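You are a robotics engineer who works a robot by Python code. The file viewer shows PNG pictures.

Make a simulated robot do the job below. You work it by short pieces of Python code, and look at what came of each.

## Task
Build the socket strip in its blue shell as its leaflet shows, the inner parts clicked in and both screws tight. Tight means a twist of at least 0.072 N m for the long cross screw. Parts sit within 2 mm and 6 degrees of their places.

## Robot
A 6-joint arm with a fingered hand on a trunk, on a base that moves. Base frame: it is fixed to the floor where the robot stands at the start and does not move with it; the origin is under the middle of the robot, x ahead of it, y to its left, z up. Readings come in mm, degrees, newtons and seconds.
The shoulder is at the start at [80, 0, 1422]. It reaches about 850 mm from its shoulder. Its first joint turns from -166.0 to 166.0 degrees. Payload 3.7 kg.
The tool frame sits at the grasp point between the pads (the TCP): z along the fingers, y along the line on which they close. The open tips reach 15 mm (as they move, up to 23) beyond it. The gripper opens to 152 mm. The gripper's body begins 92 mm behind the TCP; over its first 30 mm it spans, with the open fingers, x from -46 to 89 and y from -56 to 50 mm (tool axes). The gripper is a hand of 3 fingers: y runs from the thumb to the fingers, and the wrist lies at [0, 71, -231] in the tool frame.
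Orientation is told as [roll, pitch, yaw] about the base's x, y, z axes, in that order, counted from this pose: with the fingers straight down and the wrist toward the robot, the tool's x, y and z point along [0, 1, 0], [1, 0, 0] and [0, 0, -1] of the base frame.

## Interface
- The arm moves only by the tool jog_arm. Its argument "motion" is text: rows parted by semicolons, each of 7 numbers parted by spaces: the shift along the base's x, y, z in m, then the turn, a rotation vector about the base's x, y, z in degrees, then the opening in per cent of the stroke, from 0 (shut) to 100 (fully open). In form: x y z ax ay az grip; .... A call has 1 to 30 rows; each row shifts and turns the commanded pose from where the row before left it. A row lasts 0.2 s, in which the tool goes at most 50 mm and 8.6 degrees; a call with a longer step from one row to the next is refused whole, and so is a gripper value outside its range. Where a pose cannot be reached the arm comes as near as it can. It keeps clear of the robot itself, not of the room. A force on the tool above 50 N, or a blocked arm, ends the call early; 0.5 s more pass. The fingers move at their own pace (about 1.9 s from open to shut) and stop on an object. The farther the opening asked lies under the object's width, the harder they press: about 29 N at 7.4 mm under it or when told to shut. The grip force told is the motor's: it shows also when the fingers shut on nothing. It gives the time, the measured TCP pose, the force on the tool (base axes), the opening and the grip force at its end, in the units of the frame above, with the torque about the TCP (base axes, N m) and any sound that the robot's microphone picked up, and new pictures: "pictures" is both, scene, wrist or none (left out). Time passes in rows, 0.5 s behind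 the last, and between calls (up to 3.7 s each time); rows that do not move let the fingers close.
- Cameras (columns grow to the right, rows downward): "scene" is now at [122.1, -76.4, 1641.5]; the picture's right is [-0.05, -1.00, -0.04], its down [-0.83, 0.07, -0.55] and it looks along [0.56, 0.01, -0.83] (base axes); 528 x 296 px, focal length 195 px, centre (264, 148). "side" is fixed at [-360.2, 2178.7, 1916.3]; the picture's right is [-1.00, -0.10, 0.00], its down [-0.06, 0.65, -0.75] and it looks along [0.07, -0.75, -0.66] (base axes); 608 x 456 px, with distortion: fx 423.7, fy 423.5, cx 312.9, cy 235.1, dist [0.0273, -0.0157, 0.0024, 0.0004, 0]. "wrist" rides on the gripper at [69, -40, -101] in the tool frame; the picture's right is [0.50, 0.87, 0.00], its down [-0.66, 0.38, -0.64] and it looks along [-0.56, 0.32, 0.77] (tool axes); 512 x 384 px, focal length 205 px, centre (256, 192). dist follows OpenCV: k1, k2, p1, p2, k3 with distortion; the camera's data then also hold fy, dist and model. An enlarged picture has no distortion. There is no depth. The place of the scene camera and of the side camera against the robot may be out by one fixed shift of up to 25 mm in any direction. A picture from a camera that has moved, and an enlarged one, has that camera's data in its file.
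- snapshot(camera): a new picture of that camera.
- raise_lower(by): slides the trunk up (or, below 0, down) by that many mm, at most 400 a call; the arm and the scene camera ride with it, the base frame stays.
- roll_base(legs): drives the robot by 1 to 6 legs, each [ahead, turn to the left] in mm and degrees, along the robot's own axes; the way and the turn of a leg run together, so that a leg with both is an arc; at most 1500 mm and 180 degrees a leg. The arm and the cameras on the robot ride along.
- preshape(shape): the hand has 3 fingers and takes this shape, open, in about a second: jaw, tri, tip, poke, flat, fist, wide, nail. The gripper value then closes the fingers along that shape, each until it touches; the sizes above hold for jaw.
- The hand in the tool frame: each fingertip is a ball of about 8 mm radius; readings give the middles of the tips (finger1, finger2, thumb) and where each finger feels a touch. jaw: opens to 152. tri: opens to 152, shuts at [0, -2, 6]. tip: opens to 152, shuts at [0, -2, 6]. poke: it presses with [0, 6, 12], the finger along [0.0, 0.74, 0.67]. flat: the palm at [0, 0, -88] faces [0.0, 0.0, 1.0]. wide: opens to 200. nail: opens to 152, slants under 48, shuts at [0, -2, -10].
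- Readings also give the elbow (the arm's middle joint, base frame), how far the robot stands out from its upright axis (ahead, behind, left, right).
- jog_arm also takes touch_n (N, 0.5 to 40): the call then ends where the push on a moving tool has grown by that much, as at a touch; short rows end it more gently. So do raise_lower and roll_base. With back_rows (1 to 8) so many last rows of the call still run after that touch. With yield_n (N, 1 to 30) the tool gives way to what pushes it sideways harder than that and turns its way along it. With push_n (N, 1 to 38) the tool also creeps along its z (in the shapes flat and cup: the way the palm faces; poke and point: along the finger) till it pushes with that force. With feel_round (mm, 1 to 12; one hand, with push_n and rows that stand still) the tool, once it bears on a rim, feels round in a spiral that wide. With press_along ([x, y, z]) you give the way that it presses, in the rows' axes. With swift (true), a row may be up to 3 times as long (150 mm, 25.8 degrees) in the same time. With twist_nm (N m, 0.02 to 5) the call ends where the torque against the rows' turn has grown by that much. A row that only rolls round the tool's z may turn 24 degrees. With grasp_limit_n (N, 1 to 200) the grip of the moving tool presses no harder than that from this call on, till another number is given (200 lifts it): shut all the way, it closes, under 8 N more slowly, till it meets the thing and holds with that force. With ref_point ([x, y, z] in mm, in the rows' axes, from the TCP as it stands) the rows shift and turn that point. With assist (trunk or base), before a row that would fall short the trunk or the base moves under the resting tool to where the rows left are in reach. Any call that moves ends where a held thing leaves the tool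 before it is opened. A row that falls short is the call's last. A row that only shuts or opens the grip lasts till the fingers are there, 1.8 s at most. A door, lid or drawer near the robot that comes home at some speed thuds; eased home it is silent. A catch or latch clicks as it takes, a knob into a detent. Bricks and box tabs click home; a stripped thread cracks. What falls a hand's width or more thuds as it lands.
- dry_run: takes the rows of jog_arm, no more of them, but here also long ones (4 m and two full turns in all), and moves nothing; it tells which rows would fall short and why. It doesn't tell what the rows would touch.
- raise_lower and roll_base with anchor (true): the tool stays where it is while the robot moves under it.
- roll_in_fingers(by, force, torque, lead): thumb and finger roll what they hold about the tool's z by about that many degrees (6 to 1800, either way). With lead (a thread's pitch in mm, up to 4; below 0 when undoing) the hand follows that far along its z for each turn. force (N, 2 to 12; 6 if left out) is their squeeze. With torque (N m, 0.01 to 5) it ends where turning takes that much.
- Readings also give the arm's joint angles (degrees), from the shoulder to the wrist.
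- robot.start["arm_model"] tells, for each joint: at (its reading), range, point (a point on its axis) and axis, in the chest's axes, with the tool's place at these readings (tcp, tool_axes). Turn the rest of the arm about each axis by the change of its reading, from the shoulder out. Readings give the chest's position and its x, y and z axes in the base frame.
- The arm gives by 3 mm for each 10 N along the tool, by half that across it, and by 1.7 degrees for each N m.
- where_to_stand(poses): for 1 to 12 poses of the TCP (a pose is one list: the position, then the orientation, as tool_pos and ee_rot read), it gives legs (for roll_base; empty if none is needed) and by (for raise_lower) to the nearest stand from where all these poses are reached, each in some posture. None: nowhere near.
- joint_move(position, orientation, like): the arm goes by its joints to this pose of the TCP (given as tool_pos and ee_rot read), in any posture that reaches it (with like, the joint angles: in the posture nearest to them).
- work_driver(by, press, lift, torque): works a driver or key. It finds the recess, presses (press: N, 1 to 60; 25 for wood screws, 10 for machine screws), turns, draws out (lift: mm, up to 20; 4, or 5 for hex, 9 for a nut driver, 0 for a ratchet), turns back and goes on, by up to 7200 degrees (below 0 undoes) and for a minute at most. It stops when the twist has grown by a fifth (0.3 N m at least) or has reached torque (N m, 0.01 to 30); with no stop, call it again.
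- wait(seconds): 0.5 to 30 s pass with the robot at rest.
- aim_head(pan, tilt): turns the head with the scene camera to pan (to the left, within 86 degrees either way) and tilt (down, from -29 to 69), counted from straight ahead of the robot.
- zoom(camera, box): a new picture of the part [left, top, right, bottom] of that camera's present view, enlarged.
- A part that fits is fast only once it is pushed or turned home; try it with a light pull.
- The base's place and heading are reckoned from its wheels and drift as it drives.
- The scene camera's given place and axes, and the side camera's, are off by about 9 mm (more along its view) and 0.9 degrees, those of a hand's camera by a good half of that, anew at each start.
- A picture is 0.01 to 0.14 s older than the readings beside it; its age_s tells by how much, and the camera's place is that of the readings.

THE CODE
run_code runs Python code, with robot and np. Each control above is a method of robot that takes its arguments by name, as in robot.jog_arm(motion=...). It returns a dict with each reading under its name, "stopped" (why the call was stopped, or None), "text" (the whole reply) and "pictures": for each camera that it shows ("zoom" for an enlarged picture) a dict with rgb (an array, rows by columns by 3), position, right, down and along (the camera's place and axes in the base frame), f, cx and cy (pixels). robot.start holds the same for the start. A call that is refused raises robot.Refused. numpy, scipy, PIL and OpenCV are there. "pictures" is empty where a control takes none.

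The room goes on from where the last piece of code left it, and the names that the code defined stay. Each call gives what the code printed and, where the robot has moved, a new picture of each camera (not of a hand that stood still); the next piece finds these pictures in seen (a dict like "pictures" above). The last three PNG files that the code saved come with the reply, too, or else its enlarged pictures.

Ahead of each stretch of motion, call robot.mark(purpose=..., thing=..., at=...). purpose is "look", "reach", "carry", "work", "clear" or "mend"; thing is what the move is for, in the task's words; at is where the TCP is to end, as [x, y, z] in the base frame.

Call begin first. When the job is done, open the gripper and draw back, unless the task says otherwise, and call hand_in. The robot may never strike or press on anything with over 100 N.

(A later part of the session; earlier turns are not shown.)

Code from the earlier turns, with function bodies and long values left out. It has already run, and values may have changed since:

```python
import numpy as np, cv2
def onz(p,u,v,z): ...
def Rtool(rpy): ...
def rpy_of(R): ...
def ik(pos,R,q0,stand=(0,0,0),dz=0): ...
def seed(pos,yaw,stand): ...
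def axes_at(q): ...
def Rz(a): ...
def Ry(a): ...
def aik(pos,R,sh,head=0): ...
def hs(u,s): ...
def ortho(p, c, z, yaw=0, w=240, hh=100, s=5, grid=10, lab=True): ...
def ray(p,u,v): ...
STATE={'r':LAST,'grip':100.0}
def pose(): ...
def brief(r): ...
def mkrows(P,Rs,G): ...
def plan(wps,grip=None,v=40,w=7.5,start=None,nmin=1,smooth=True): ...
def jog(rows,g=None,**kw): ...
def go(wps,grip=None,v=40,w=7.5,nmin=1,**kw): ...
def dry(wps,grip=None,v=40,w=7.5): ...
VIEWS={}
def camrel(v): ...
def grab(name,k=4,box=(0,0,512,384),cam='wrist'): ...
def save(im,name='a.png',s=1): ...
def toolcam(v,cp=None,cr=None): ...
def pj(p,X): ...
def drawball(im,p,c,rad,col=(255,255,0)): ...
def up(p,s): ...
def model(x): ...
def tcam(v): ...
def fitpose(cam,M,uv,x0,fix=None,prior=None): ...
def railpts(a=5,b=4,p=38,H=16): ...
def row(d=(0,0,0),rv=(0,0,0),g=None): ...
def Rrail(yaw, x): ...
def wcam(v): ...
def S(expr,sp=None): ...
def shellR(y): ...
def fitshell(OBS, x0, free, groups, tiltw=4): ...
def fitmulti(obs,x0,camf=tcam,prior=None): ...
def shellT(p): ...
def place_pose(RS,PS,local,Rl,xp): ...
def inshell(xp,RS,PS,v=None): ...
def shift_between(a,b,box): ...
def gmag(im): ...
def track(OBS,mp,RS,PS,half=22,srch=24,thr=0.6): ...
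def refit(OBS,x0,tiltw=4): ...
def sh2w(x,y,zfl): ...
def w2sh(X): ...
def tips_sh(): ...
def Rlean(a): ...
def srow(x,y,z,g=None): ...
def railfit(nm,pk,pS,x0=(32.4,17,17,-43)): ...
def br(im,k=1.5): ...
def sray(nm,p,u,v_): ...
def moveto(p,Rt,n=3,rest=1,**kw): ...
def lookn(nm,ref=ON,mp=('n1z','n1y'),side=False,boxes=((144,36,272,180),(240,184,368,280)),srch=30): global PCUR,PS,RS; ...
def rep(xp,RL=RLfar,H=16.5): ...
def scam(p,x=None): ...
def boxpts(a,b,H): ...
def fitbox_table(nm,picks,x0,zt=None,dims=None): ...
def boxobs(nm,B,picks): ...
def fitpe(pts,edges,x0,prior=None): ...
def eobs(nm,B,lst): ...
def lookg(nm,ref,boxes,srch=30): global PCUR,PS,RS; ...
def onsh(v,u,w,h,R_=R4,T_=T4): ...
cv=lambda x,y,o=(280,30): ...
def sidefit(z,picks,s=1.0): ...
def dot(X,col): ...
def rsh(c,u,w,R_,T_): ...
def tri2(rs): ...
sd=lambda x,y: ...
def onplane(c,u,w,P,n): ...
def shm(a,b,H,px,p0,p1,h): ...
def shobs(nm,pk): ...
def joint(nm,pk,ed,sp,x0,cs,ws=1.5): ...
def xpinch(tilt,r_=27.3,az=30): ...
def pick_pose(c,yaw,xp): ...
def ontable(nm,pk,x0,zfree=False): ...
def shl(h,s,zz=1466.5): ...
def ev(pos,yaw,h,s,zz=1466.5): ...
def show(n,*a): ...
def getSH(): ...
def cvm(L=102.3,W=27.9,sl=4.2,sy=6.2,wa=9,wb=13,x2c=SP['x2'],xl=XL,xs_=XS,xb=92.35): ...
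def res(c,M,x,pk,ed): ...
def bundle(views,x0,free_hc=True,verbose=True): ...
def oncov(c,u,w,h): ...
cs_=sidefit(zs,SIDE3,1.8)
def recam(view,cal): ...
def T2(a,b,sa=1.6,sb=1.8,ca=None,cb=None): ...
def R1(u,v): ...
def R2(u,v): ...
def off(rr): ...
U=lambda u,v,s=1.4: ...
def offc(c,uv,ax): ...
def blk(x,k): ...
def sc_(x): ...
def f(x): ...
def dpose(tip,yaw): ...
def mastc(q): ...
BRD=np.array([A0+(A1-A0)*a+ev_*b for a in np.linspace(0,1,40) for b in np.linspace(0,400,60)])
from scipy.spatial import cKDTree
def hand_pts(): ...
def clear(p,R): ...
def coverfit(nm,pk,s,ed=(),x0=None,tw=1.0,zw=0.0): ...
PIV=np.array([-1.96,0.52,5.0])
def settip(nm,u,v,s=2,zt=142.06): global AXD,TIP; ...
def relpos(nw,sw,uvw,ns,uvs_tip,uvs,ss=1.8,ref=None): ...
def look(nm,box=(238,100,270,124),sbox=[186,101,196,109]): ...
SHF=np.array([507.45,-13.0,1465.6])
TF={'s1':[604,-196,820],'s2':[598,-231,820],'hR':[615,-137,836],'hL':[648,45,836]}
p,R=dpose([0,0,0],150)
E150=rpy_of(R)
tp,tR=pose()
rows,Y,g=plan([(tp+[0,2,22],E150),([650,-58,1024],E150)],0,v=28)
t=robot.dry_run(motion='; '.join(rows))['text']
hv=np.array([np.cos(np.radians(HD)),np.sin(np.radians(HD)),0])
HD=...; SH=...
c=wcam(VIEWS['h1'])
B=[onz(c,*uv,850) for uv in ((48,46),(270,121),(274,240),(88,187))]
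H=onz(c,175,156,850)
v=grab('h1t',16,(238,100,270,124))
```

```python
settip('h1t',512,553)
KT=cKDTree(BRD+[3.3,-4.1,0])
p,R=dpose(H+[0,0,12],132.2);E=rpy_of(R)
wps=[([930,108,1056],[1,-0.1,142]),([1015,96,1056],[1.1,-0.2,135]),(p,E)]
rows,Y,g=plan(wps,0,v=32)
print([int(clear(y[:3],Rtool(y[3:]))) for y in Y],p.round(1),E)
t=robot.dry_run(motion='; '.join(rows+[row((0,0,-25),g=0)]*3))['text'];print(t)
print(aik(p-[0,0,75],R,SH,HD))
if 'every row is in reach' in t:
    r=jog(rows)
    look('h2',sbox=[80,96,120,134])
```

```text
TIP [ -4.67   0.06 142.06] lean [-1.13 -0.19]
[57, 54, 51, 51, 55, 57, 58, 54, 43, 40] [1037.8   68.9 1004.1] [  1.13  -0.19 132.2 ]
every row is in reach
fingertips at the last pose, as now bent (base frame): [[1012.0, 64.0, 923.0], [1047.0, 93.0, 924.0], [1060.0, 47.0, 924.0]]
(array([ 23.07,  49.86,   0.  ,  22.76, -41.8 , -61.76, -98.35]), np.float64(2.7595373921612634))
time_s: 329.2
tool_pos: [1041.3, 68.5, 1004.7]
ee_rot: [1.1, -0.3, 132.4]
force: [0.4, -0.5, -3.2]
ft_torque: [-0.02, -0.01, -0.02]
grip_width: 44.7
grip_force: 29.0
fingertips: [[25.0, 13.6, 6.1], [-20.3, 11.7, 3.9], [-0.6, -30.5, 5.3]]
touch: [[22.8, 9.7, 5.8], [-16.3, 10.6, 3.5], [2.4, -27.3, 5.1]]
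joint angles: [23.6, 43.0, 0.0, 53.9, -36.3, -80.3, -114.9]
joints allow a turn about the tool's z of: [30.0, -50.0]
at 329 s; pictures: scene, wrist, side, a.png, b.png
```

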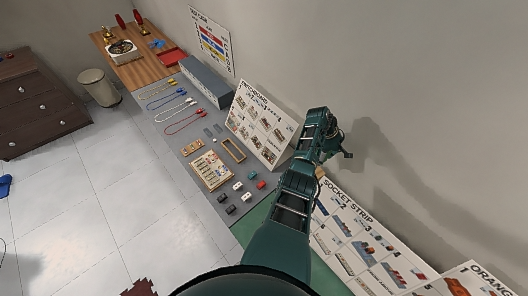

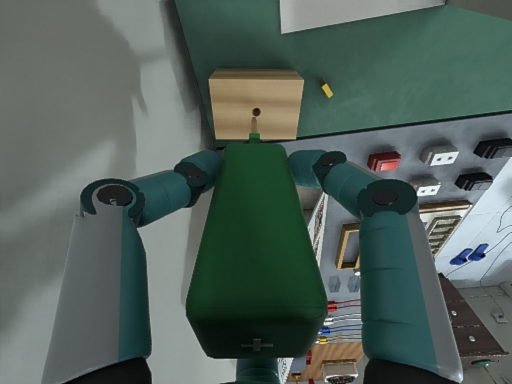

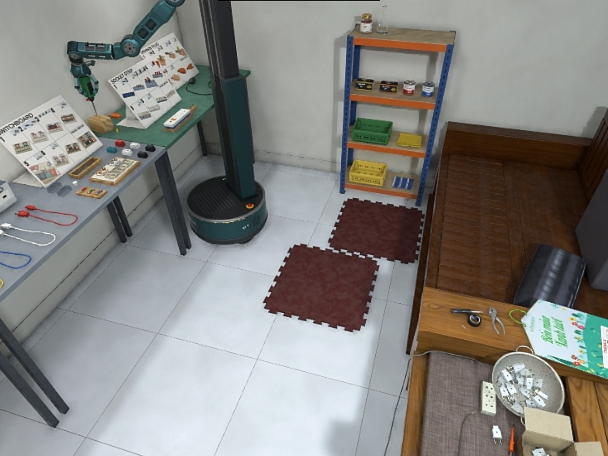

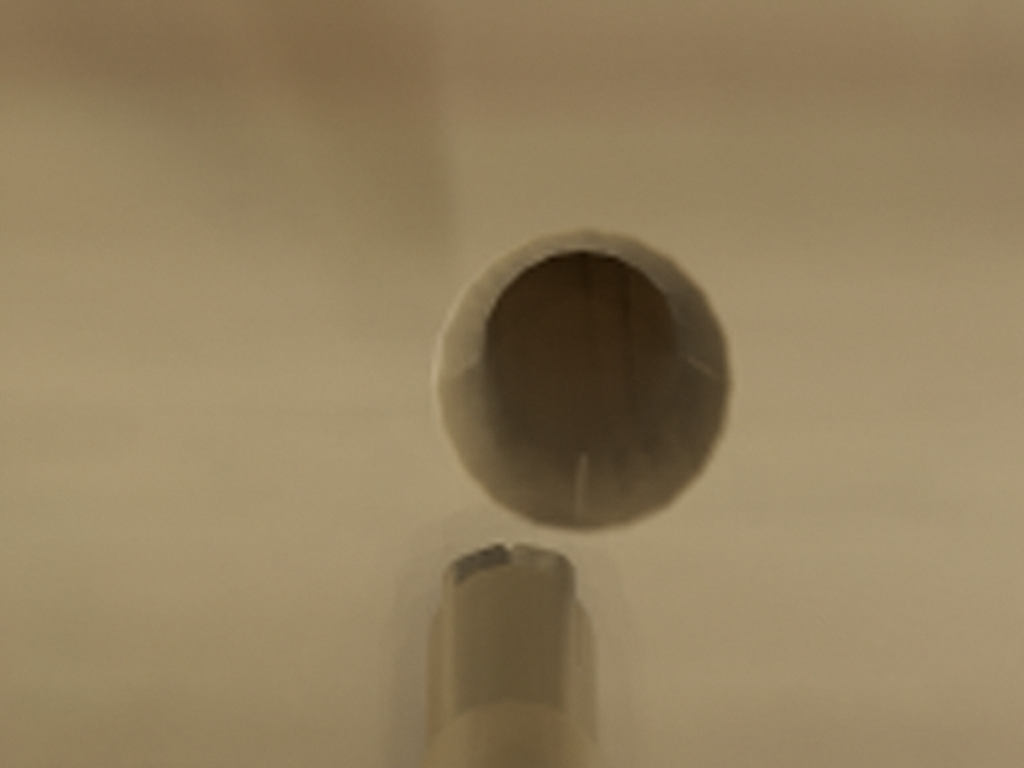

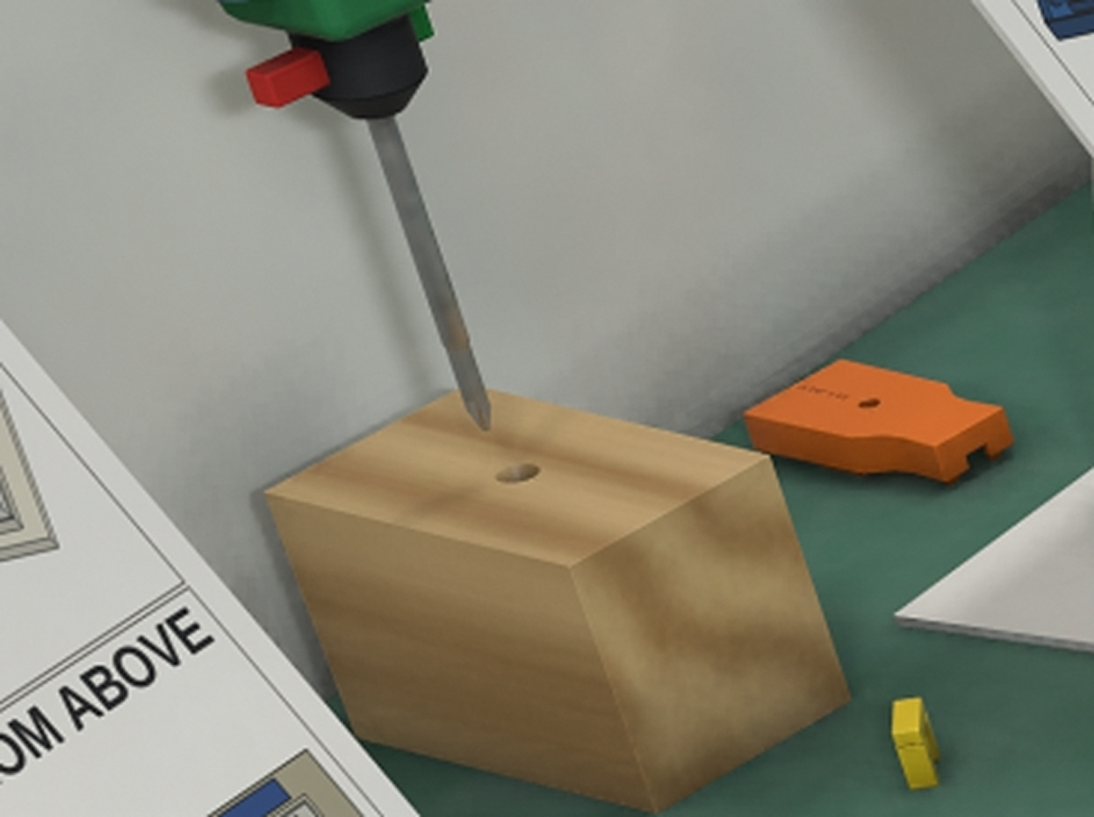

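```python
X,d,_=relpos('h2',2,(585,381),'h2s',(486,431),(518,473))
r=jog([row((d[0]*0.6,d[1]*0.6,-3),g=0),row((d[0]*0.4,d[1]*0.4,-4),g=0),row((0,0,-5),g=0),row((0,0,-5),g=0),row((0,0,-5),g=0)],touch_n=3)
look('h3',sbox=[80,96,120,134])
```

```text
target [1038.6   69.1  850.4] [0.2, 0.2] minus tip [ -3.55  -1.34 -12.14]
time_s: 330.7
tool_pos: [1036.2, 66.9, 982.2]
ee_rot: [1.1, -0.3, 132.3]
force: [0.2, 0.3, -3.8]
ft_torque: [0.02, -0.04, -0.01]
grip_width: 44.7
grip_force: 29.2
fingertips: [[25.0, 13.6, 6.1], [-20.3, 11.7, 3.9], [-0.6, -30.5, 5.3]]
touch: [[22.5, 9.5, 5.4], [-16.1, 8.8, 4.2], [1.7, -27.7, 5.9]]
joint angles: [23.5, 41.8, 0.0, 51.4, -36.7, -77.4, -112.6]
joints allow a turn about the tool's z of: [20.0, -50.0]
at 331 s; pictures: scene, wrist, side, a.png, b.png
```

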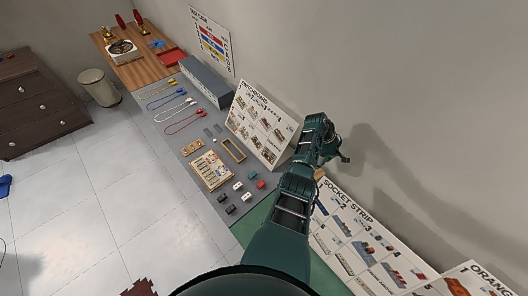

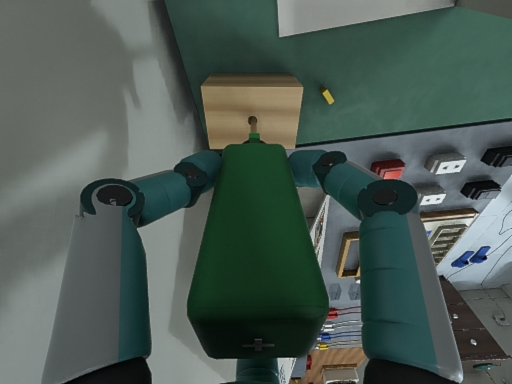

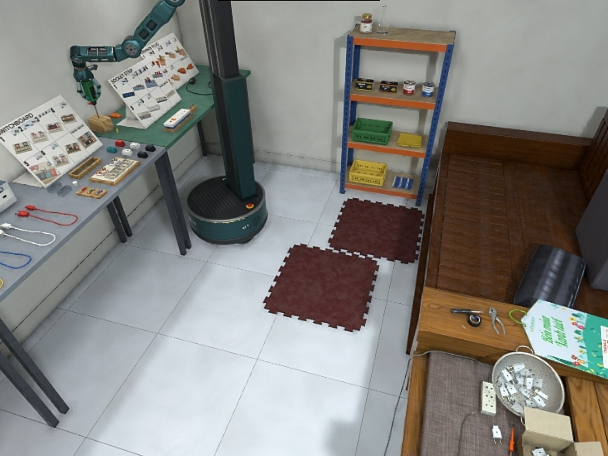

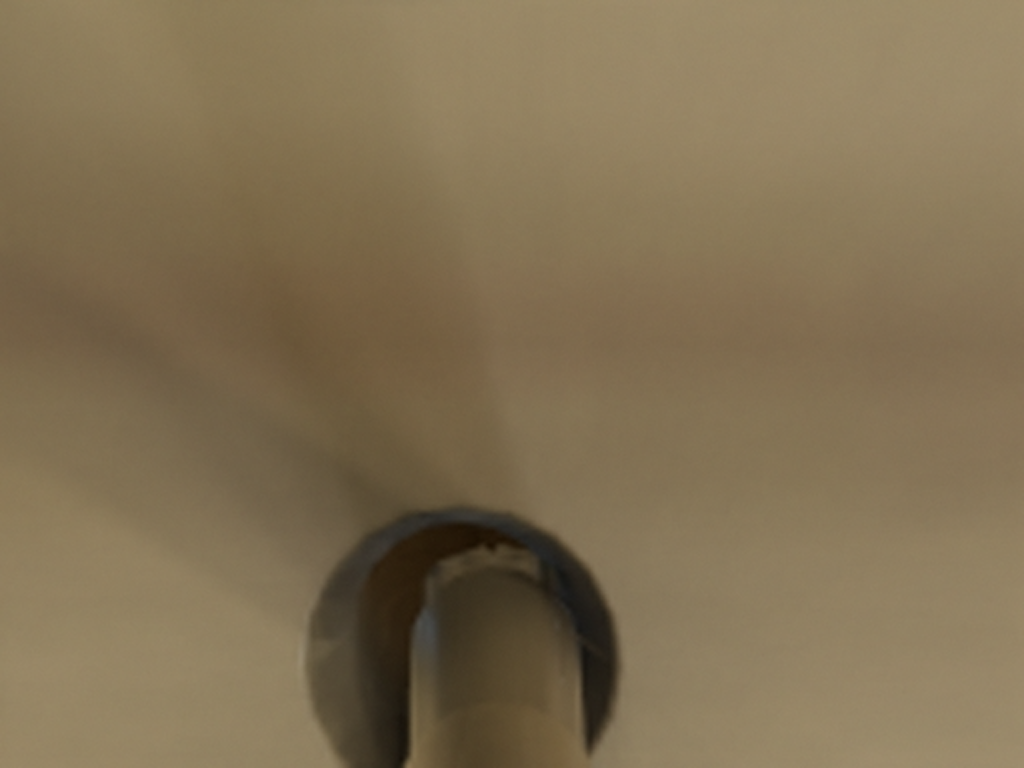

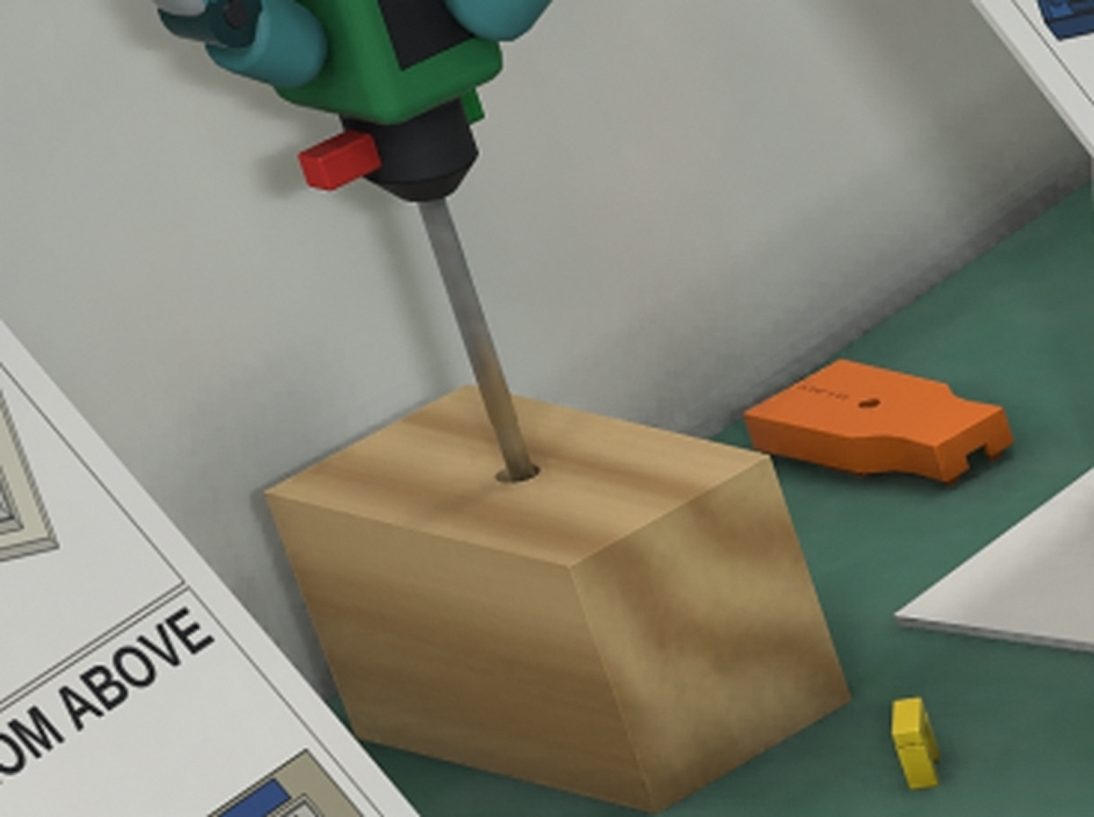

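```python
r=jog([row((0.9,-0.3,-4),g=0),row((0.5,-0.1,-5),g=0)]+[row((0,0,-5),g=0)]*8+[row((0,0,-2),g=0)]*4,touch_n=3)
z=robot.zoom(camera='side',box=[62,70,128,132])['pictures']['zoom'];save(z['rgb'],'c.png',1.8)
v=grab('h4',2); save(v['rgb'],'a.png',1)
```

```text
time_s: 331.6
tool_pos: [1037.8, 67.7, 982.3]
ee_rot: [1.1, -0.2, 132.3]
force: [0.4, -0.6, -0.2]
ft_torque: [-0.03, -0.02, 0.0]
grip_width: 44.8
grip_force: 29.4
fingertips: [[25.0, 13.6, 6.1], [-20.3, 11.7, 3.9], [-0.6, -30.5, 5.3]]
touch: [[22.6, 9.7, 5.6], [-15.4, 9.0, 4.2], [2.1, -26.6, 4.5]]
joint angles: [23.5, 41.9, 0.0, 51.0, -36.8, -77.2, -112.5]
joints allow a turn about the tool's z of: [20.0, -50.0]
stopped in row 2: the force on the tool changed by as much as was asked; the commanded pose now lies on the row's line, as far along as the tool got
at 332 s; pictures: scene, wrist, side, c.png, a.png
```

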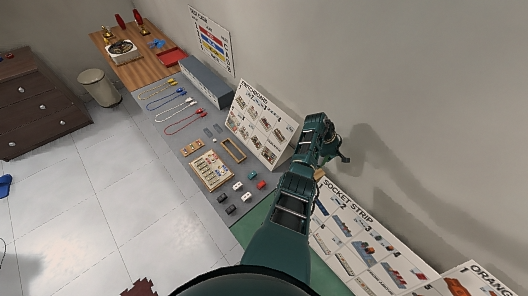

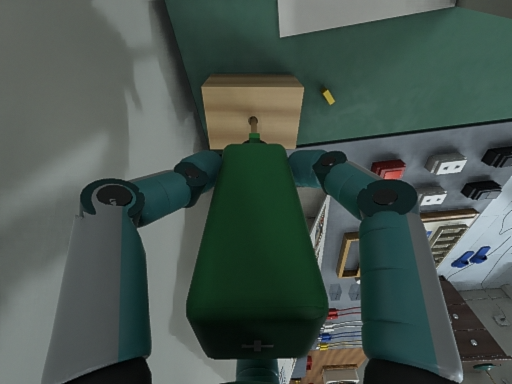

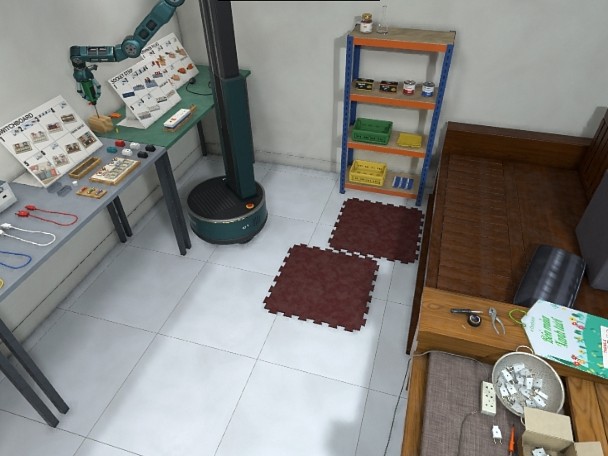

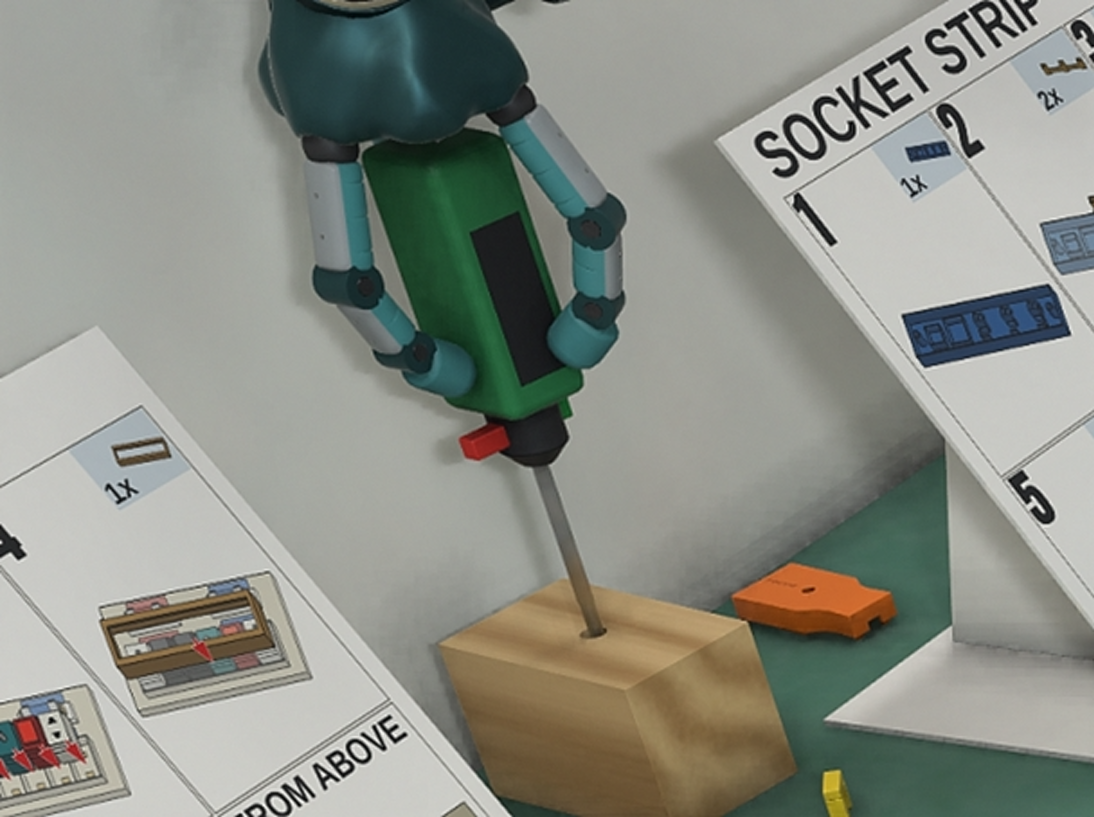

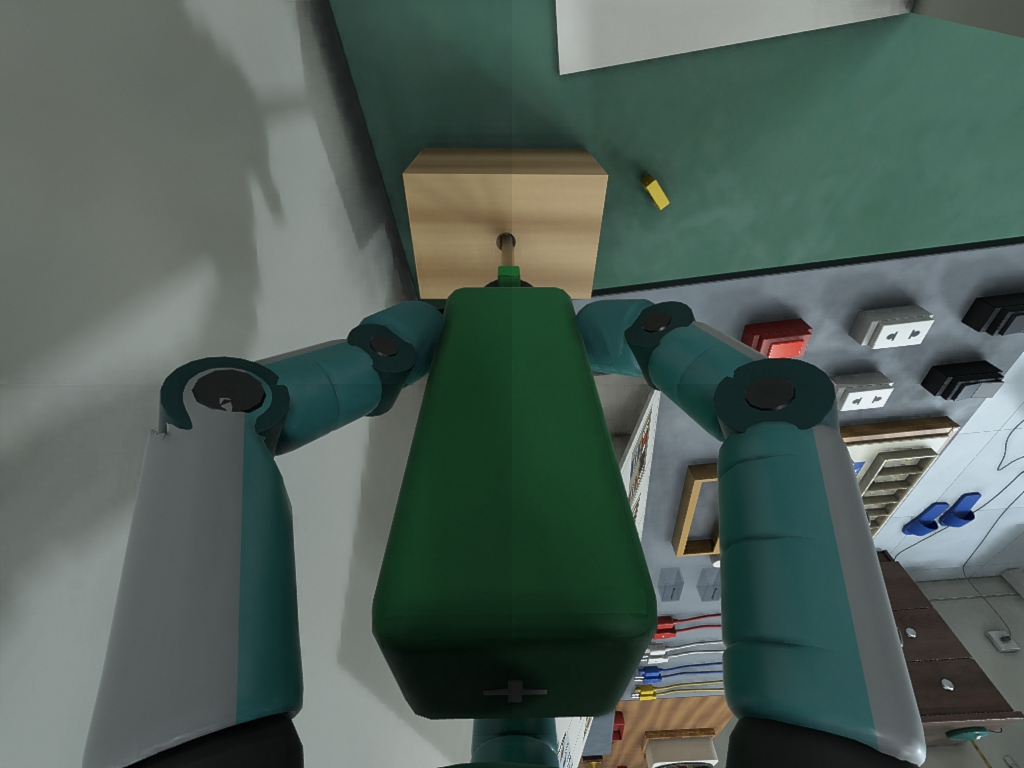

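```python
look('h4z',box=(238,106,270,130),sbox=[92,108,110,122])
r=robot.wait(seconds=0.5);STATE['r']=r;print(r['force'],r.get('mean force'),r['ft_torque'])
```

```text
[-0.6, -0.8, -2.2] [0.78, -0.8, -2.29] [-0.05, -0.03, -0.02]
at 332 s; pictures: scene, wrist, side, a.png, b.png
```

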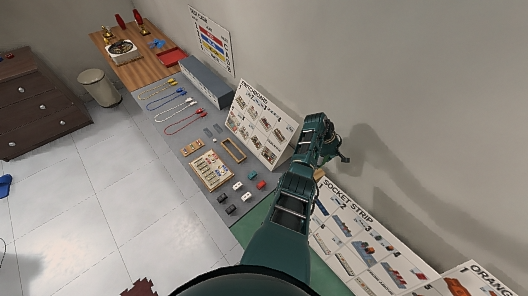

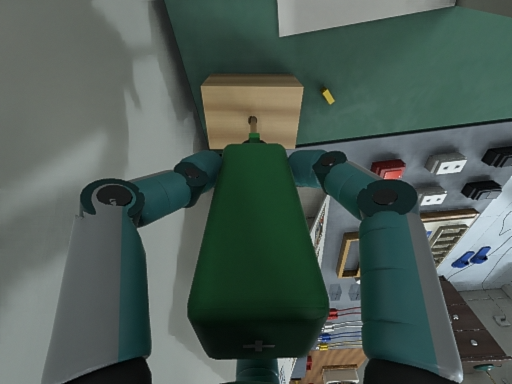

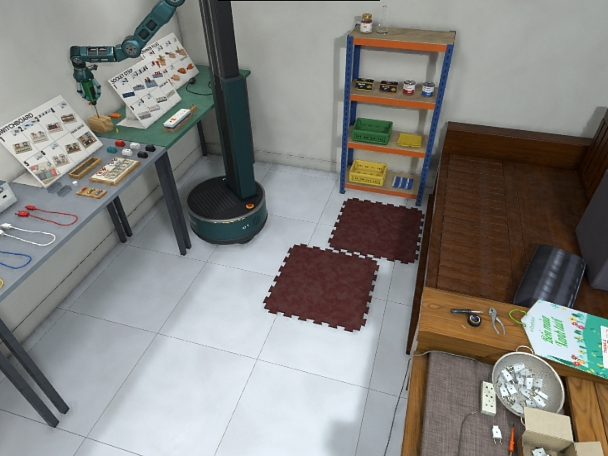

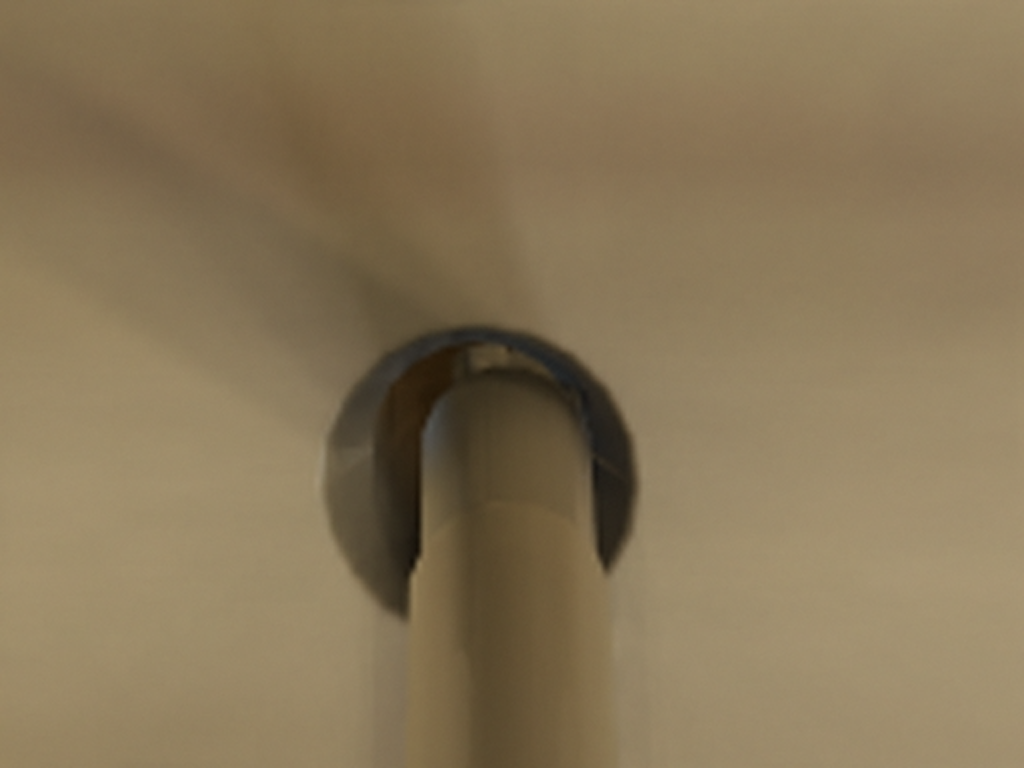

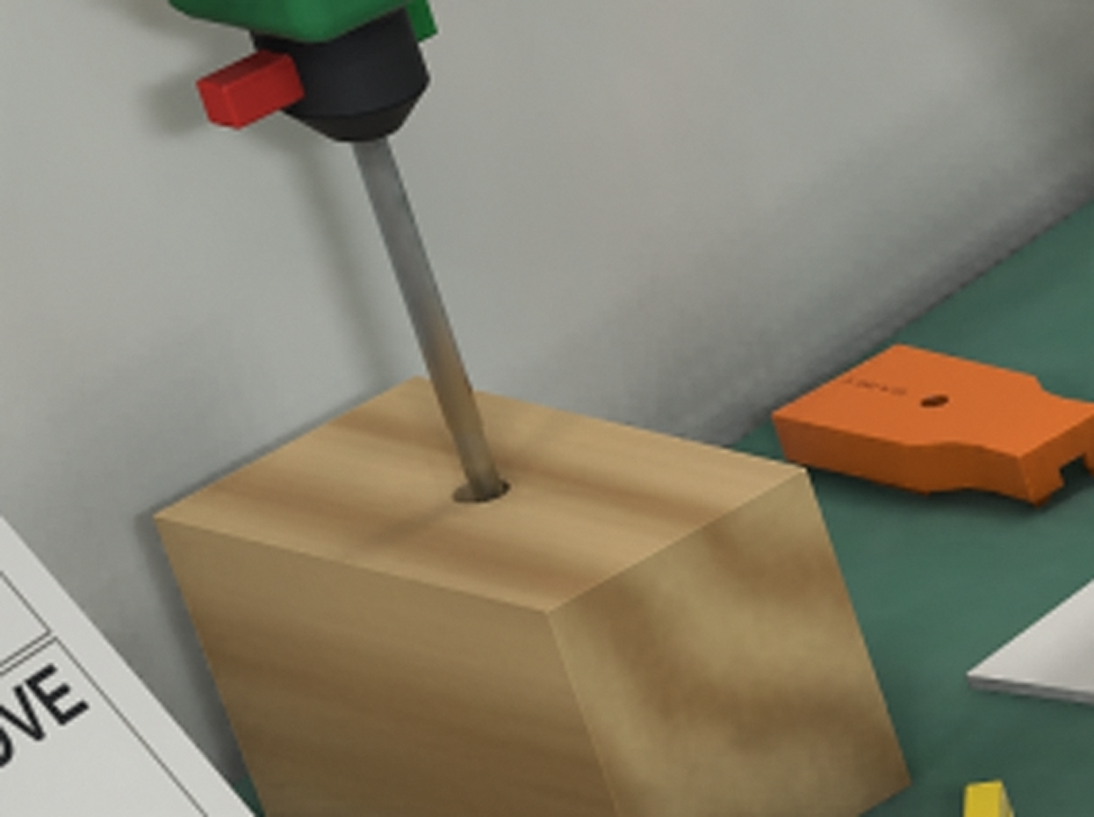

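```python
r=jog([row((1.1,-0.6,0.5),g=0),row((0,0,-2),g=0),row((0,0,-4),g=0)]+[row((0,0,-5),g=0)]*8+[row((0,0,-2),g=0)]*5,touch_n=4)
look('h5z',box=(238,106,270,130),sbox=[84,100,112,122])
```

```text
time_s: 333.4
tool_pos: [1037.5, 67.2, 979.8]
ee_rot: [1.3, -0.4, 132.3]
force: [0.8, 0.0, -2.7]
ft_torque: [0.0, -0.01, 0.04]
grip_width: 44.8
grip_force: 29.0
fingertips: [[25.0, 13.6, 6.1], [-20.3, 11.7, 3.9], [-0.6, -30.5, 5.3]]
touch: [[22.4, 9.4, 5.8], [-16.6, 8.9, 4.3], [1.8, -27.1, 5.6]]
joint angles: [23.6, 42.2, 0.0, 50.2, -36.8, -76.8, -112.2]
joints allow a turn about the tool's z of: [20.0, -50.0]
stopped in row 4: the force on the tool changed by as much as was asked; the commanded pose now lies on the row's line, as far along as the tool got
at 333 s; pictures: scene, wrist, side, a.png, b.png
```

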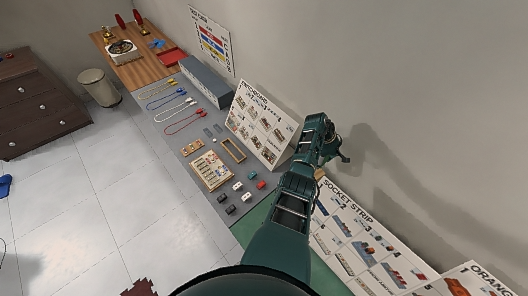

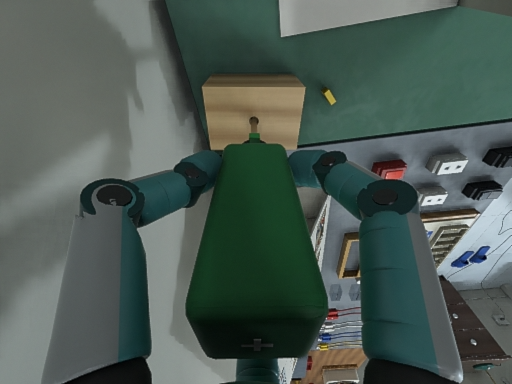

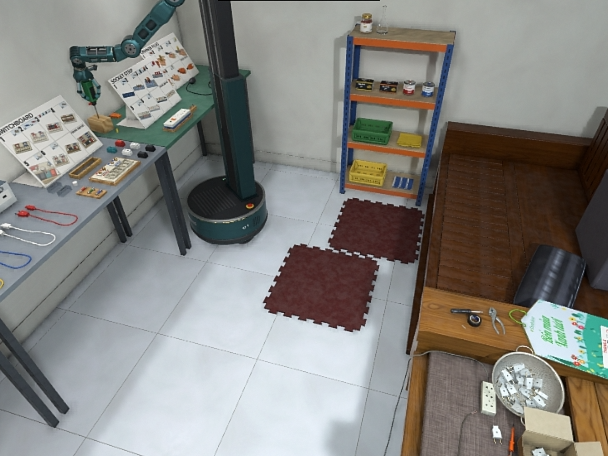

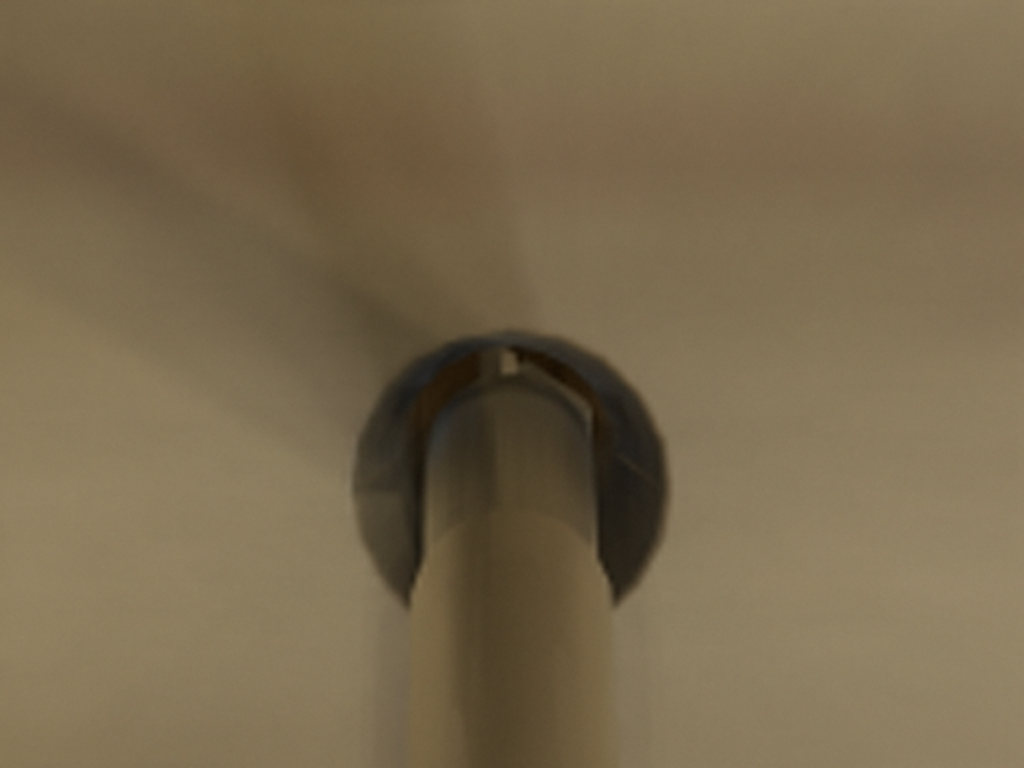

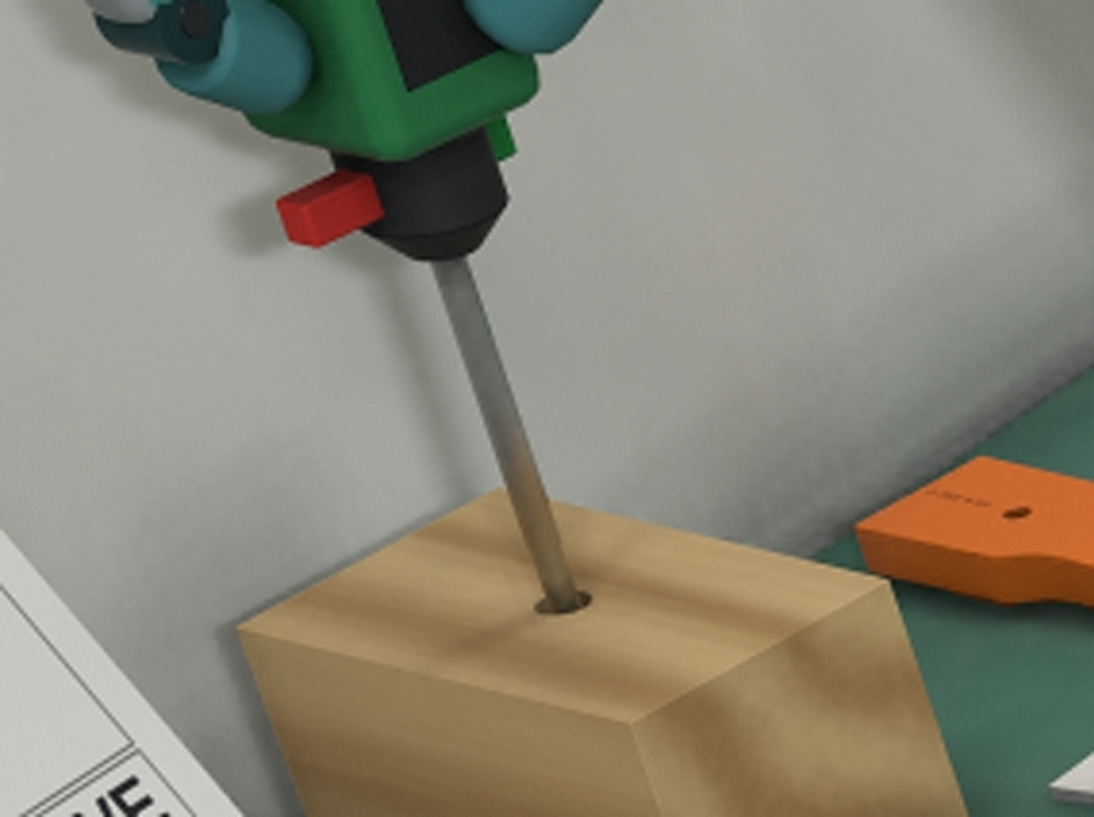

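```python
for nm,hc,rad,tipuv in (('h2',(585,381),148,(512,553)),('h3',(463,660),157,(492,553)),('h4z',(482,483),157,(502,361)),('h5z',(511,487),157,(510,361))):
    v=VIEWS[nm];c=tcam(v);tp,tR=v['tp'],v['tR']
    T=onz(c,*U(*tipuv,2),142.06);ax=(T-PIV)/np.linalg.norm(T-PIV)
    Hh=onz(wcam(v),*U(*hc,2),850.4);Ht=tR.T@(Hh-tp)
    P_=PIV+ax*(Ht[2]-PIV[2])/ax[2]
    print(nm,'hole',Hh.round(1),'depth',(142.06-Ht[2]).round(1),'bit-hole',(tR@(P_-Ht)).round(2),'lean',np.degrees((tR@ax)[:2]).round(2),'dia',np.linalg.norm(onz(wcam(v),*U(hc[0]+rad,hc[1],2),850.4)-Hh).round(2)*2)
c=recam(VIEWS['h5zs'],cs_);a=onz(c,*U(563,602,1.8),851.5)
for uv in ((563,592),(451,265)):
    o,d=ray(c,*U(*uv,1.8));t=((a[:2]-o[:2])@d[:2])/(d[:2]@d[:2]);print((o+t*d-a).round(2))
```

```text
h2 hole [1038.8   69.2  850.4] depth -12.2 bit-hole [ 3.36  1.24 -0.07] lean [-0.05  0.1 ] dia 11.16
h3 hole [1038.9   68.4  850.4] depth 10.3 bit-hole [-1.1   0.19  0.02] lean [0.24 0.01] dia 11.08
h4z hole [1040.1   69.8  850.4] depth 10.2 bit-hole [-0.96 -0.45  0.02] lean [ 0.17 -0.02] dia 11.1
h5z hole [1038.    68.9  850.4] depth 12.7 bit-hole [-0.02  0.06 -0.  ] lean [-0.23  0.03] dia 10.98
[-0.53 -0.36  2.  ]
[-1.23 -0.83 70.74]
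at 333 s; pictures: none, as the robot has not moved
```

```python
r=jog([row((0.05,0.15,-1),g=0)]*2+[row((0,0,-1.5),g=0)]*4,touch_n=7)
look('h6z',box=(238,106,270,130),sbox=[84,100,112,122])
```

```text
time_s: 335.1
tool_pos: [1037.8, 67.5, 973.1]
ee_rot: [1.2, -0.2, 132.3]
force: [0.0, 0.0, -3.1]
ft_torque: [0.01, 0.0, -0.01]
grip_width: 44.8
grip_force: 29.4
fingertips: [[25.0, 13.6, 6.1], [-20.3, 11.7, 3.9], [-0.6, -30.5, 5.3]]
touch: [[23.3, 9.6, 6.4], [-15.9, 9.1, 5.0], [1.5, -26.6, 5.8]]
joint angles: [23.6, 42.5, 0.0, 47.9, -37.1, -75.2, -111.0]
joints allow a turn about the tool's z of: [20.0, -50.0]
at 335 s; pictures: scene, wrist, side, a.png, b.png
```

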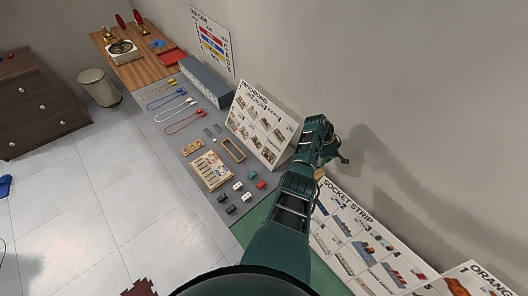

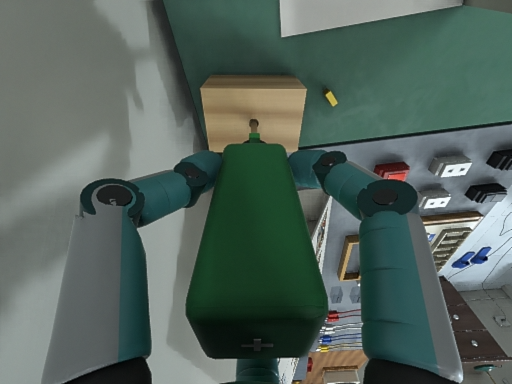

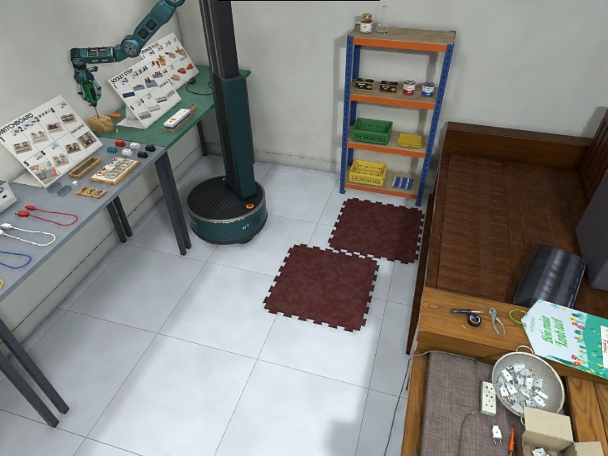

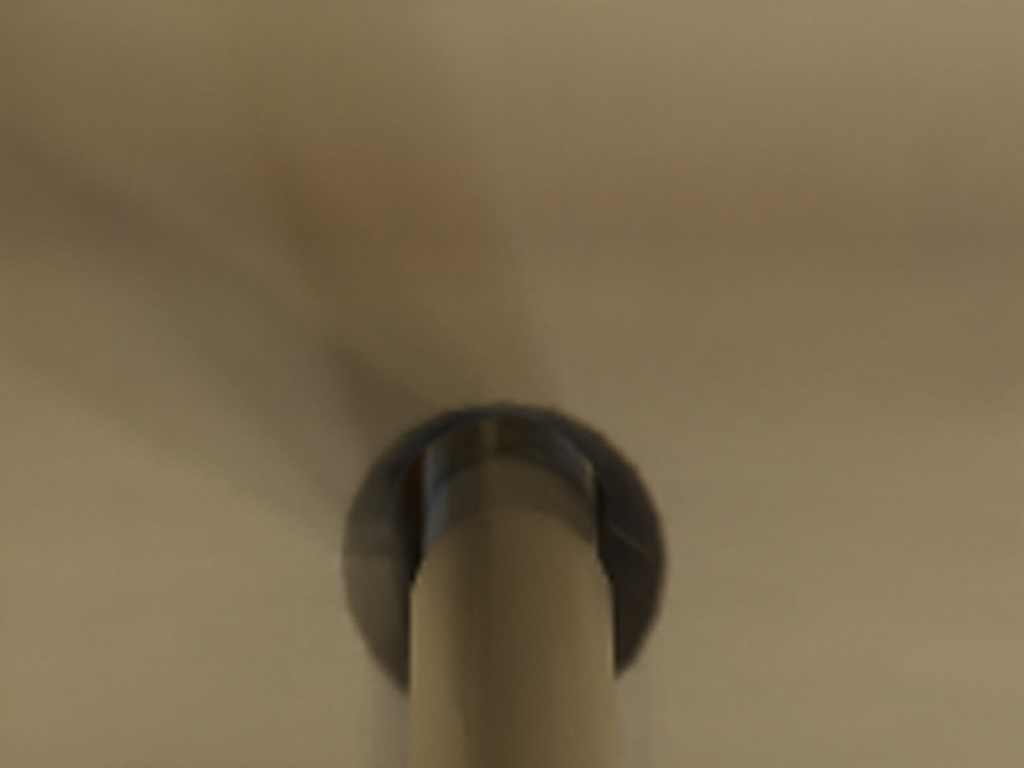

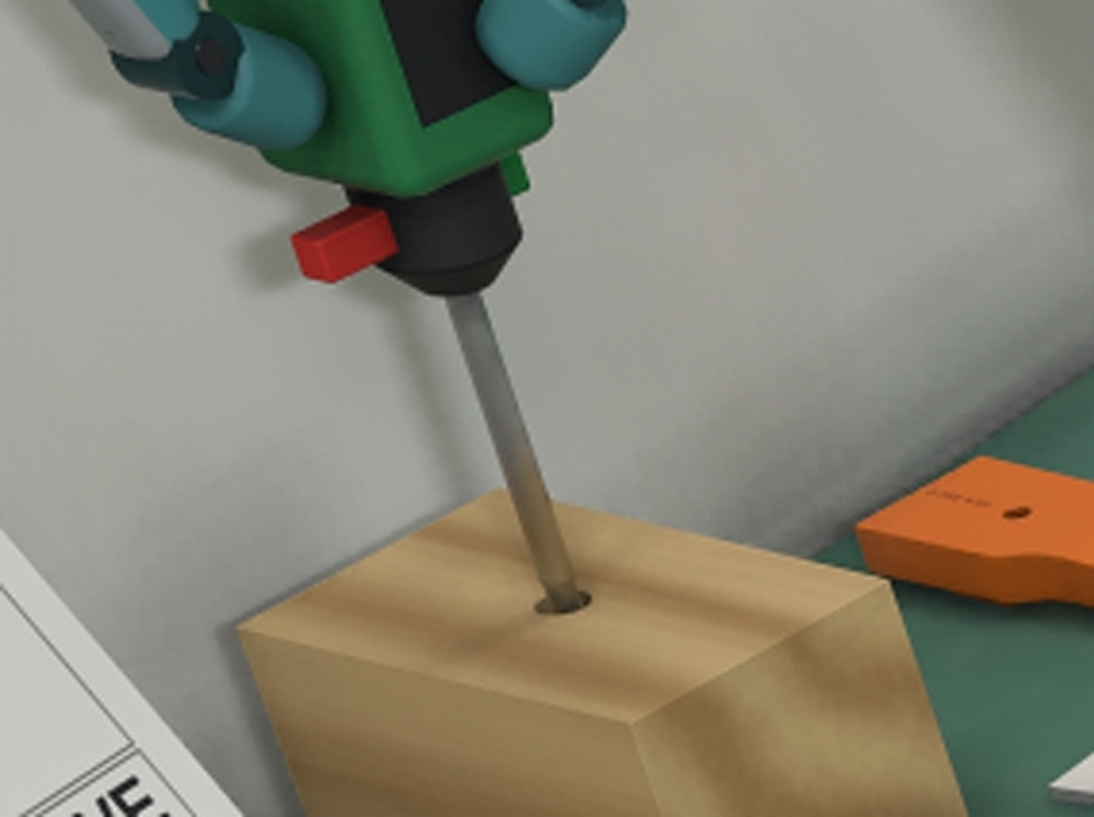

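```python
r=jog([row((0.25,-0.05,-2),g=0)]+[row((0,0,-2),g=0)]*5+[row((0,0,-4.5),g=0)]*6,touch_n=7)
if r['stopped'] is None:
    r=jog([row((0,0,-1.5),g=0)]*7,touch_n=2.5)
z=robot.zoom(camera='side',box=[62,70,128,132])['pictures']['zoom'];save(z['rgb'],'c.png',1.8)
v=grab('h7',2); save(v['rgb'],'a.png',1)
```

```text
time_s: 338.1
tool_pos: [1038.6, 67.5, 935.7]
ee_rot: [1.1, -0.3, 132.3]
force: [-0.1, 0.7, -2.4]
ft_torque: [0.0, 0.05, 0.01]
grip_width: 44.5
grip_force: 29.3
fingertips: [[25.0, 13.6, 6.1], [-19.7, 11.3, 3.8], [-0.6, -30.5, 5.3]]
touch: [[23.6, 10.2, 6.1], [-15.5, 9.3, 4.2], [2.0, -27.0, 4.7]]
joint angles: [23.6, 45.7, 0.0, 33.0, -39.7, -65.9, -103.2]
joints allow a turn about the tool's z of: [0.0, -50.0]
time_s: 340.0
tool_pos: [1037.0, 67.4, 928.0]
ee_rot: [1.0, -0.3, 132.3]
force: [1.0, 1.1, -0.8]
ft_torque: [0.02, -0.03, 0.01]
grip_width: 44.6
grip_force: 29.1
fingertips: [[25.0, 13.6, 6.1], [-19.7, 11.3, 3.8], [-0.6, -30.5, 5.3]]
touch: [[22.7, 10.1, 6.2], [-16.1, 8.7, 4.0], [2.2, -27.3, 4.8]]
joint angles: [23.5, 46.8, 0.0, 28.9, -40.6, -63.7, -101.1]
joints allow a turn about the tool's z of: [0.0, -50.0]
stopped in row 7: the force on the tool changed by as much as was asked; the commanded pose now lies on the row's line, as far along as the tool got
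at 340 s; pictures: scene, wrist, side, c.png, a.png
```

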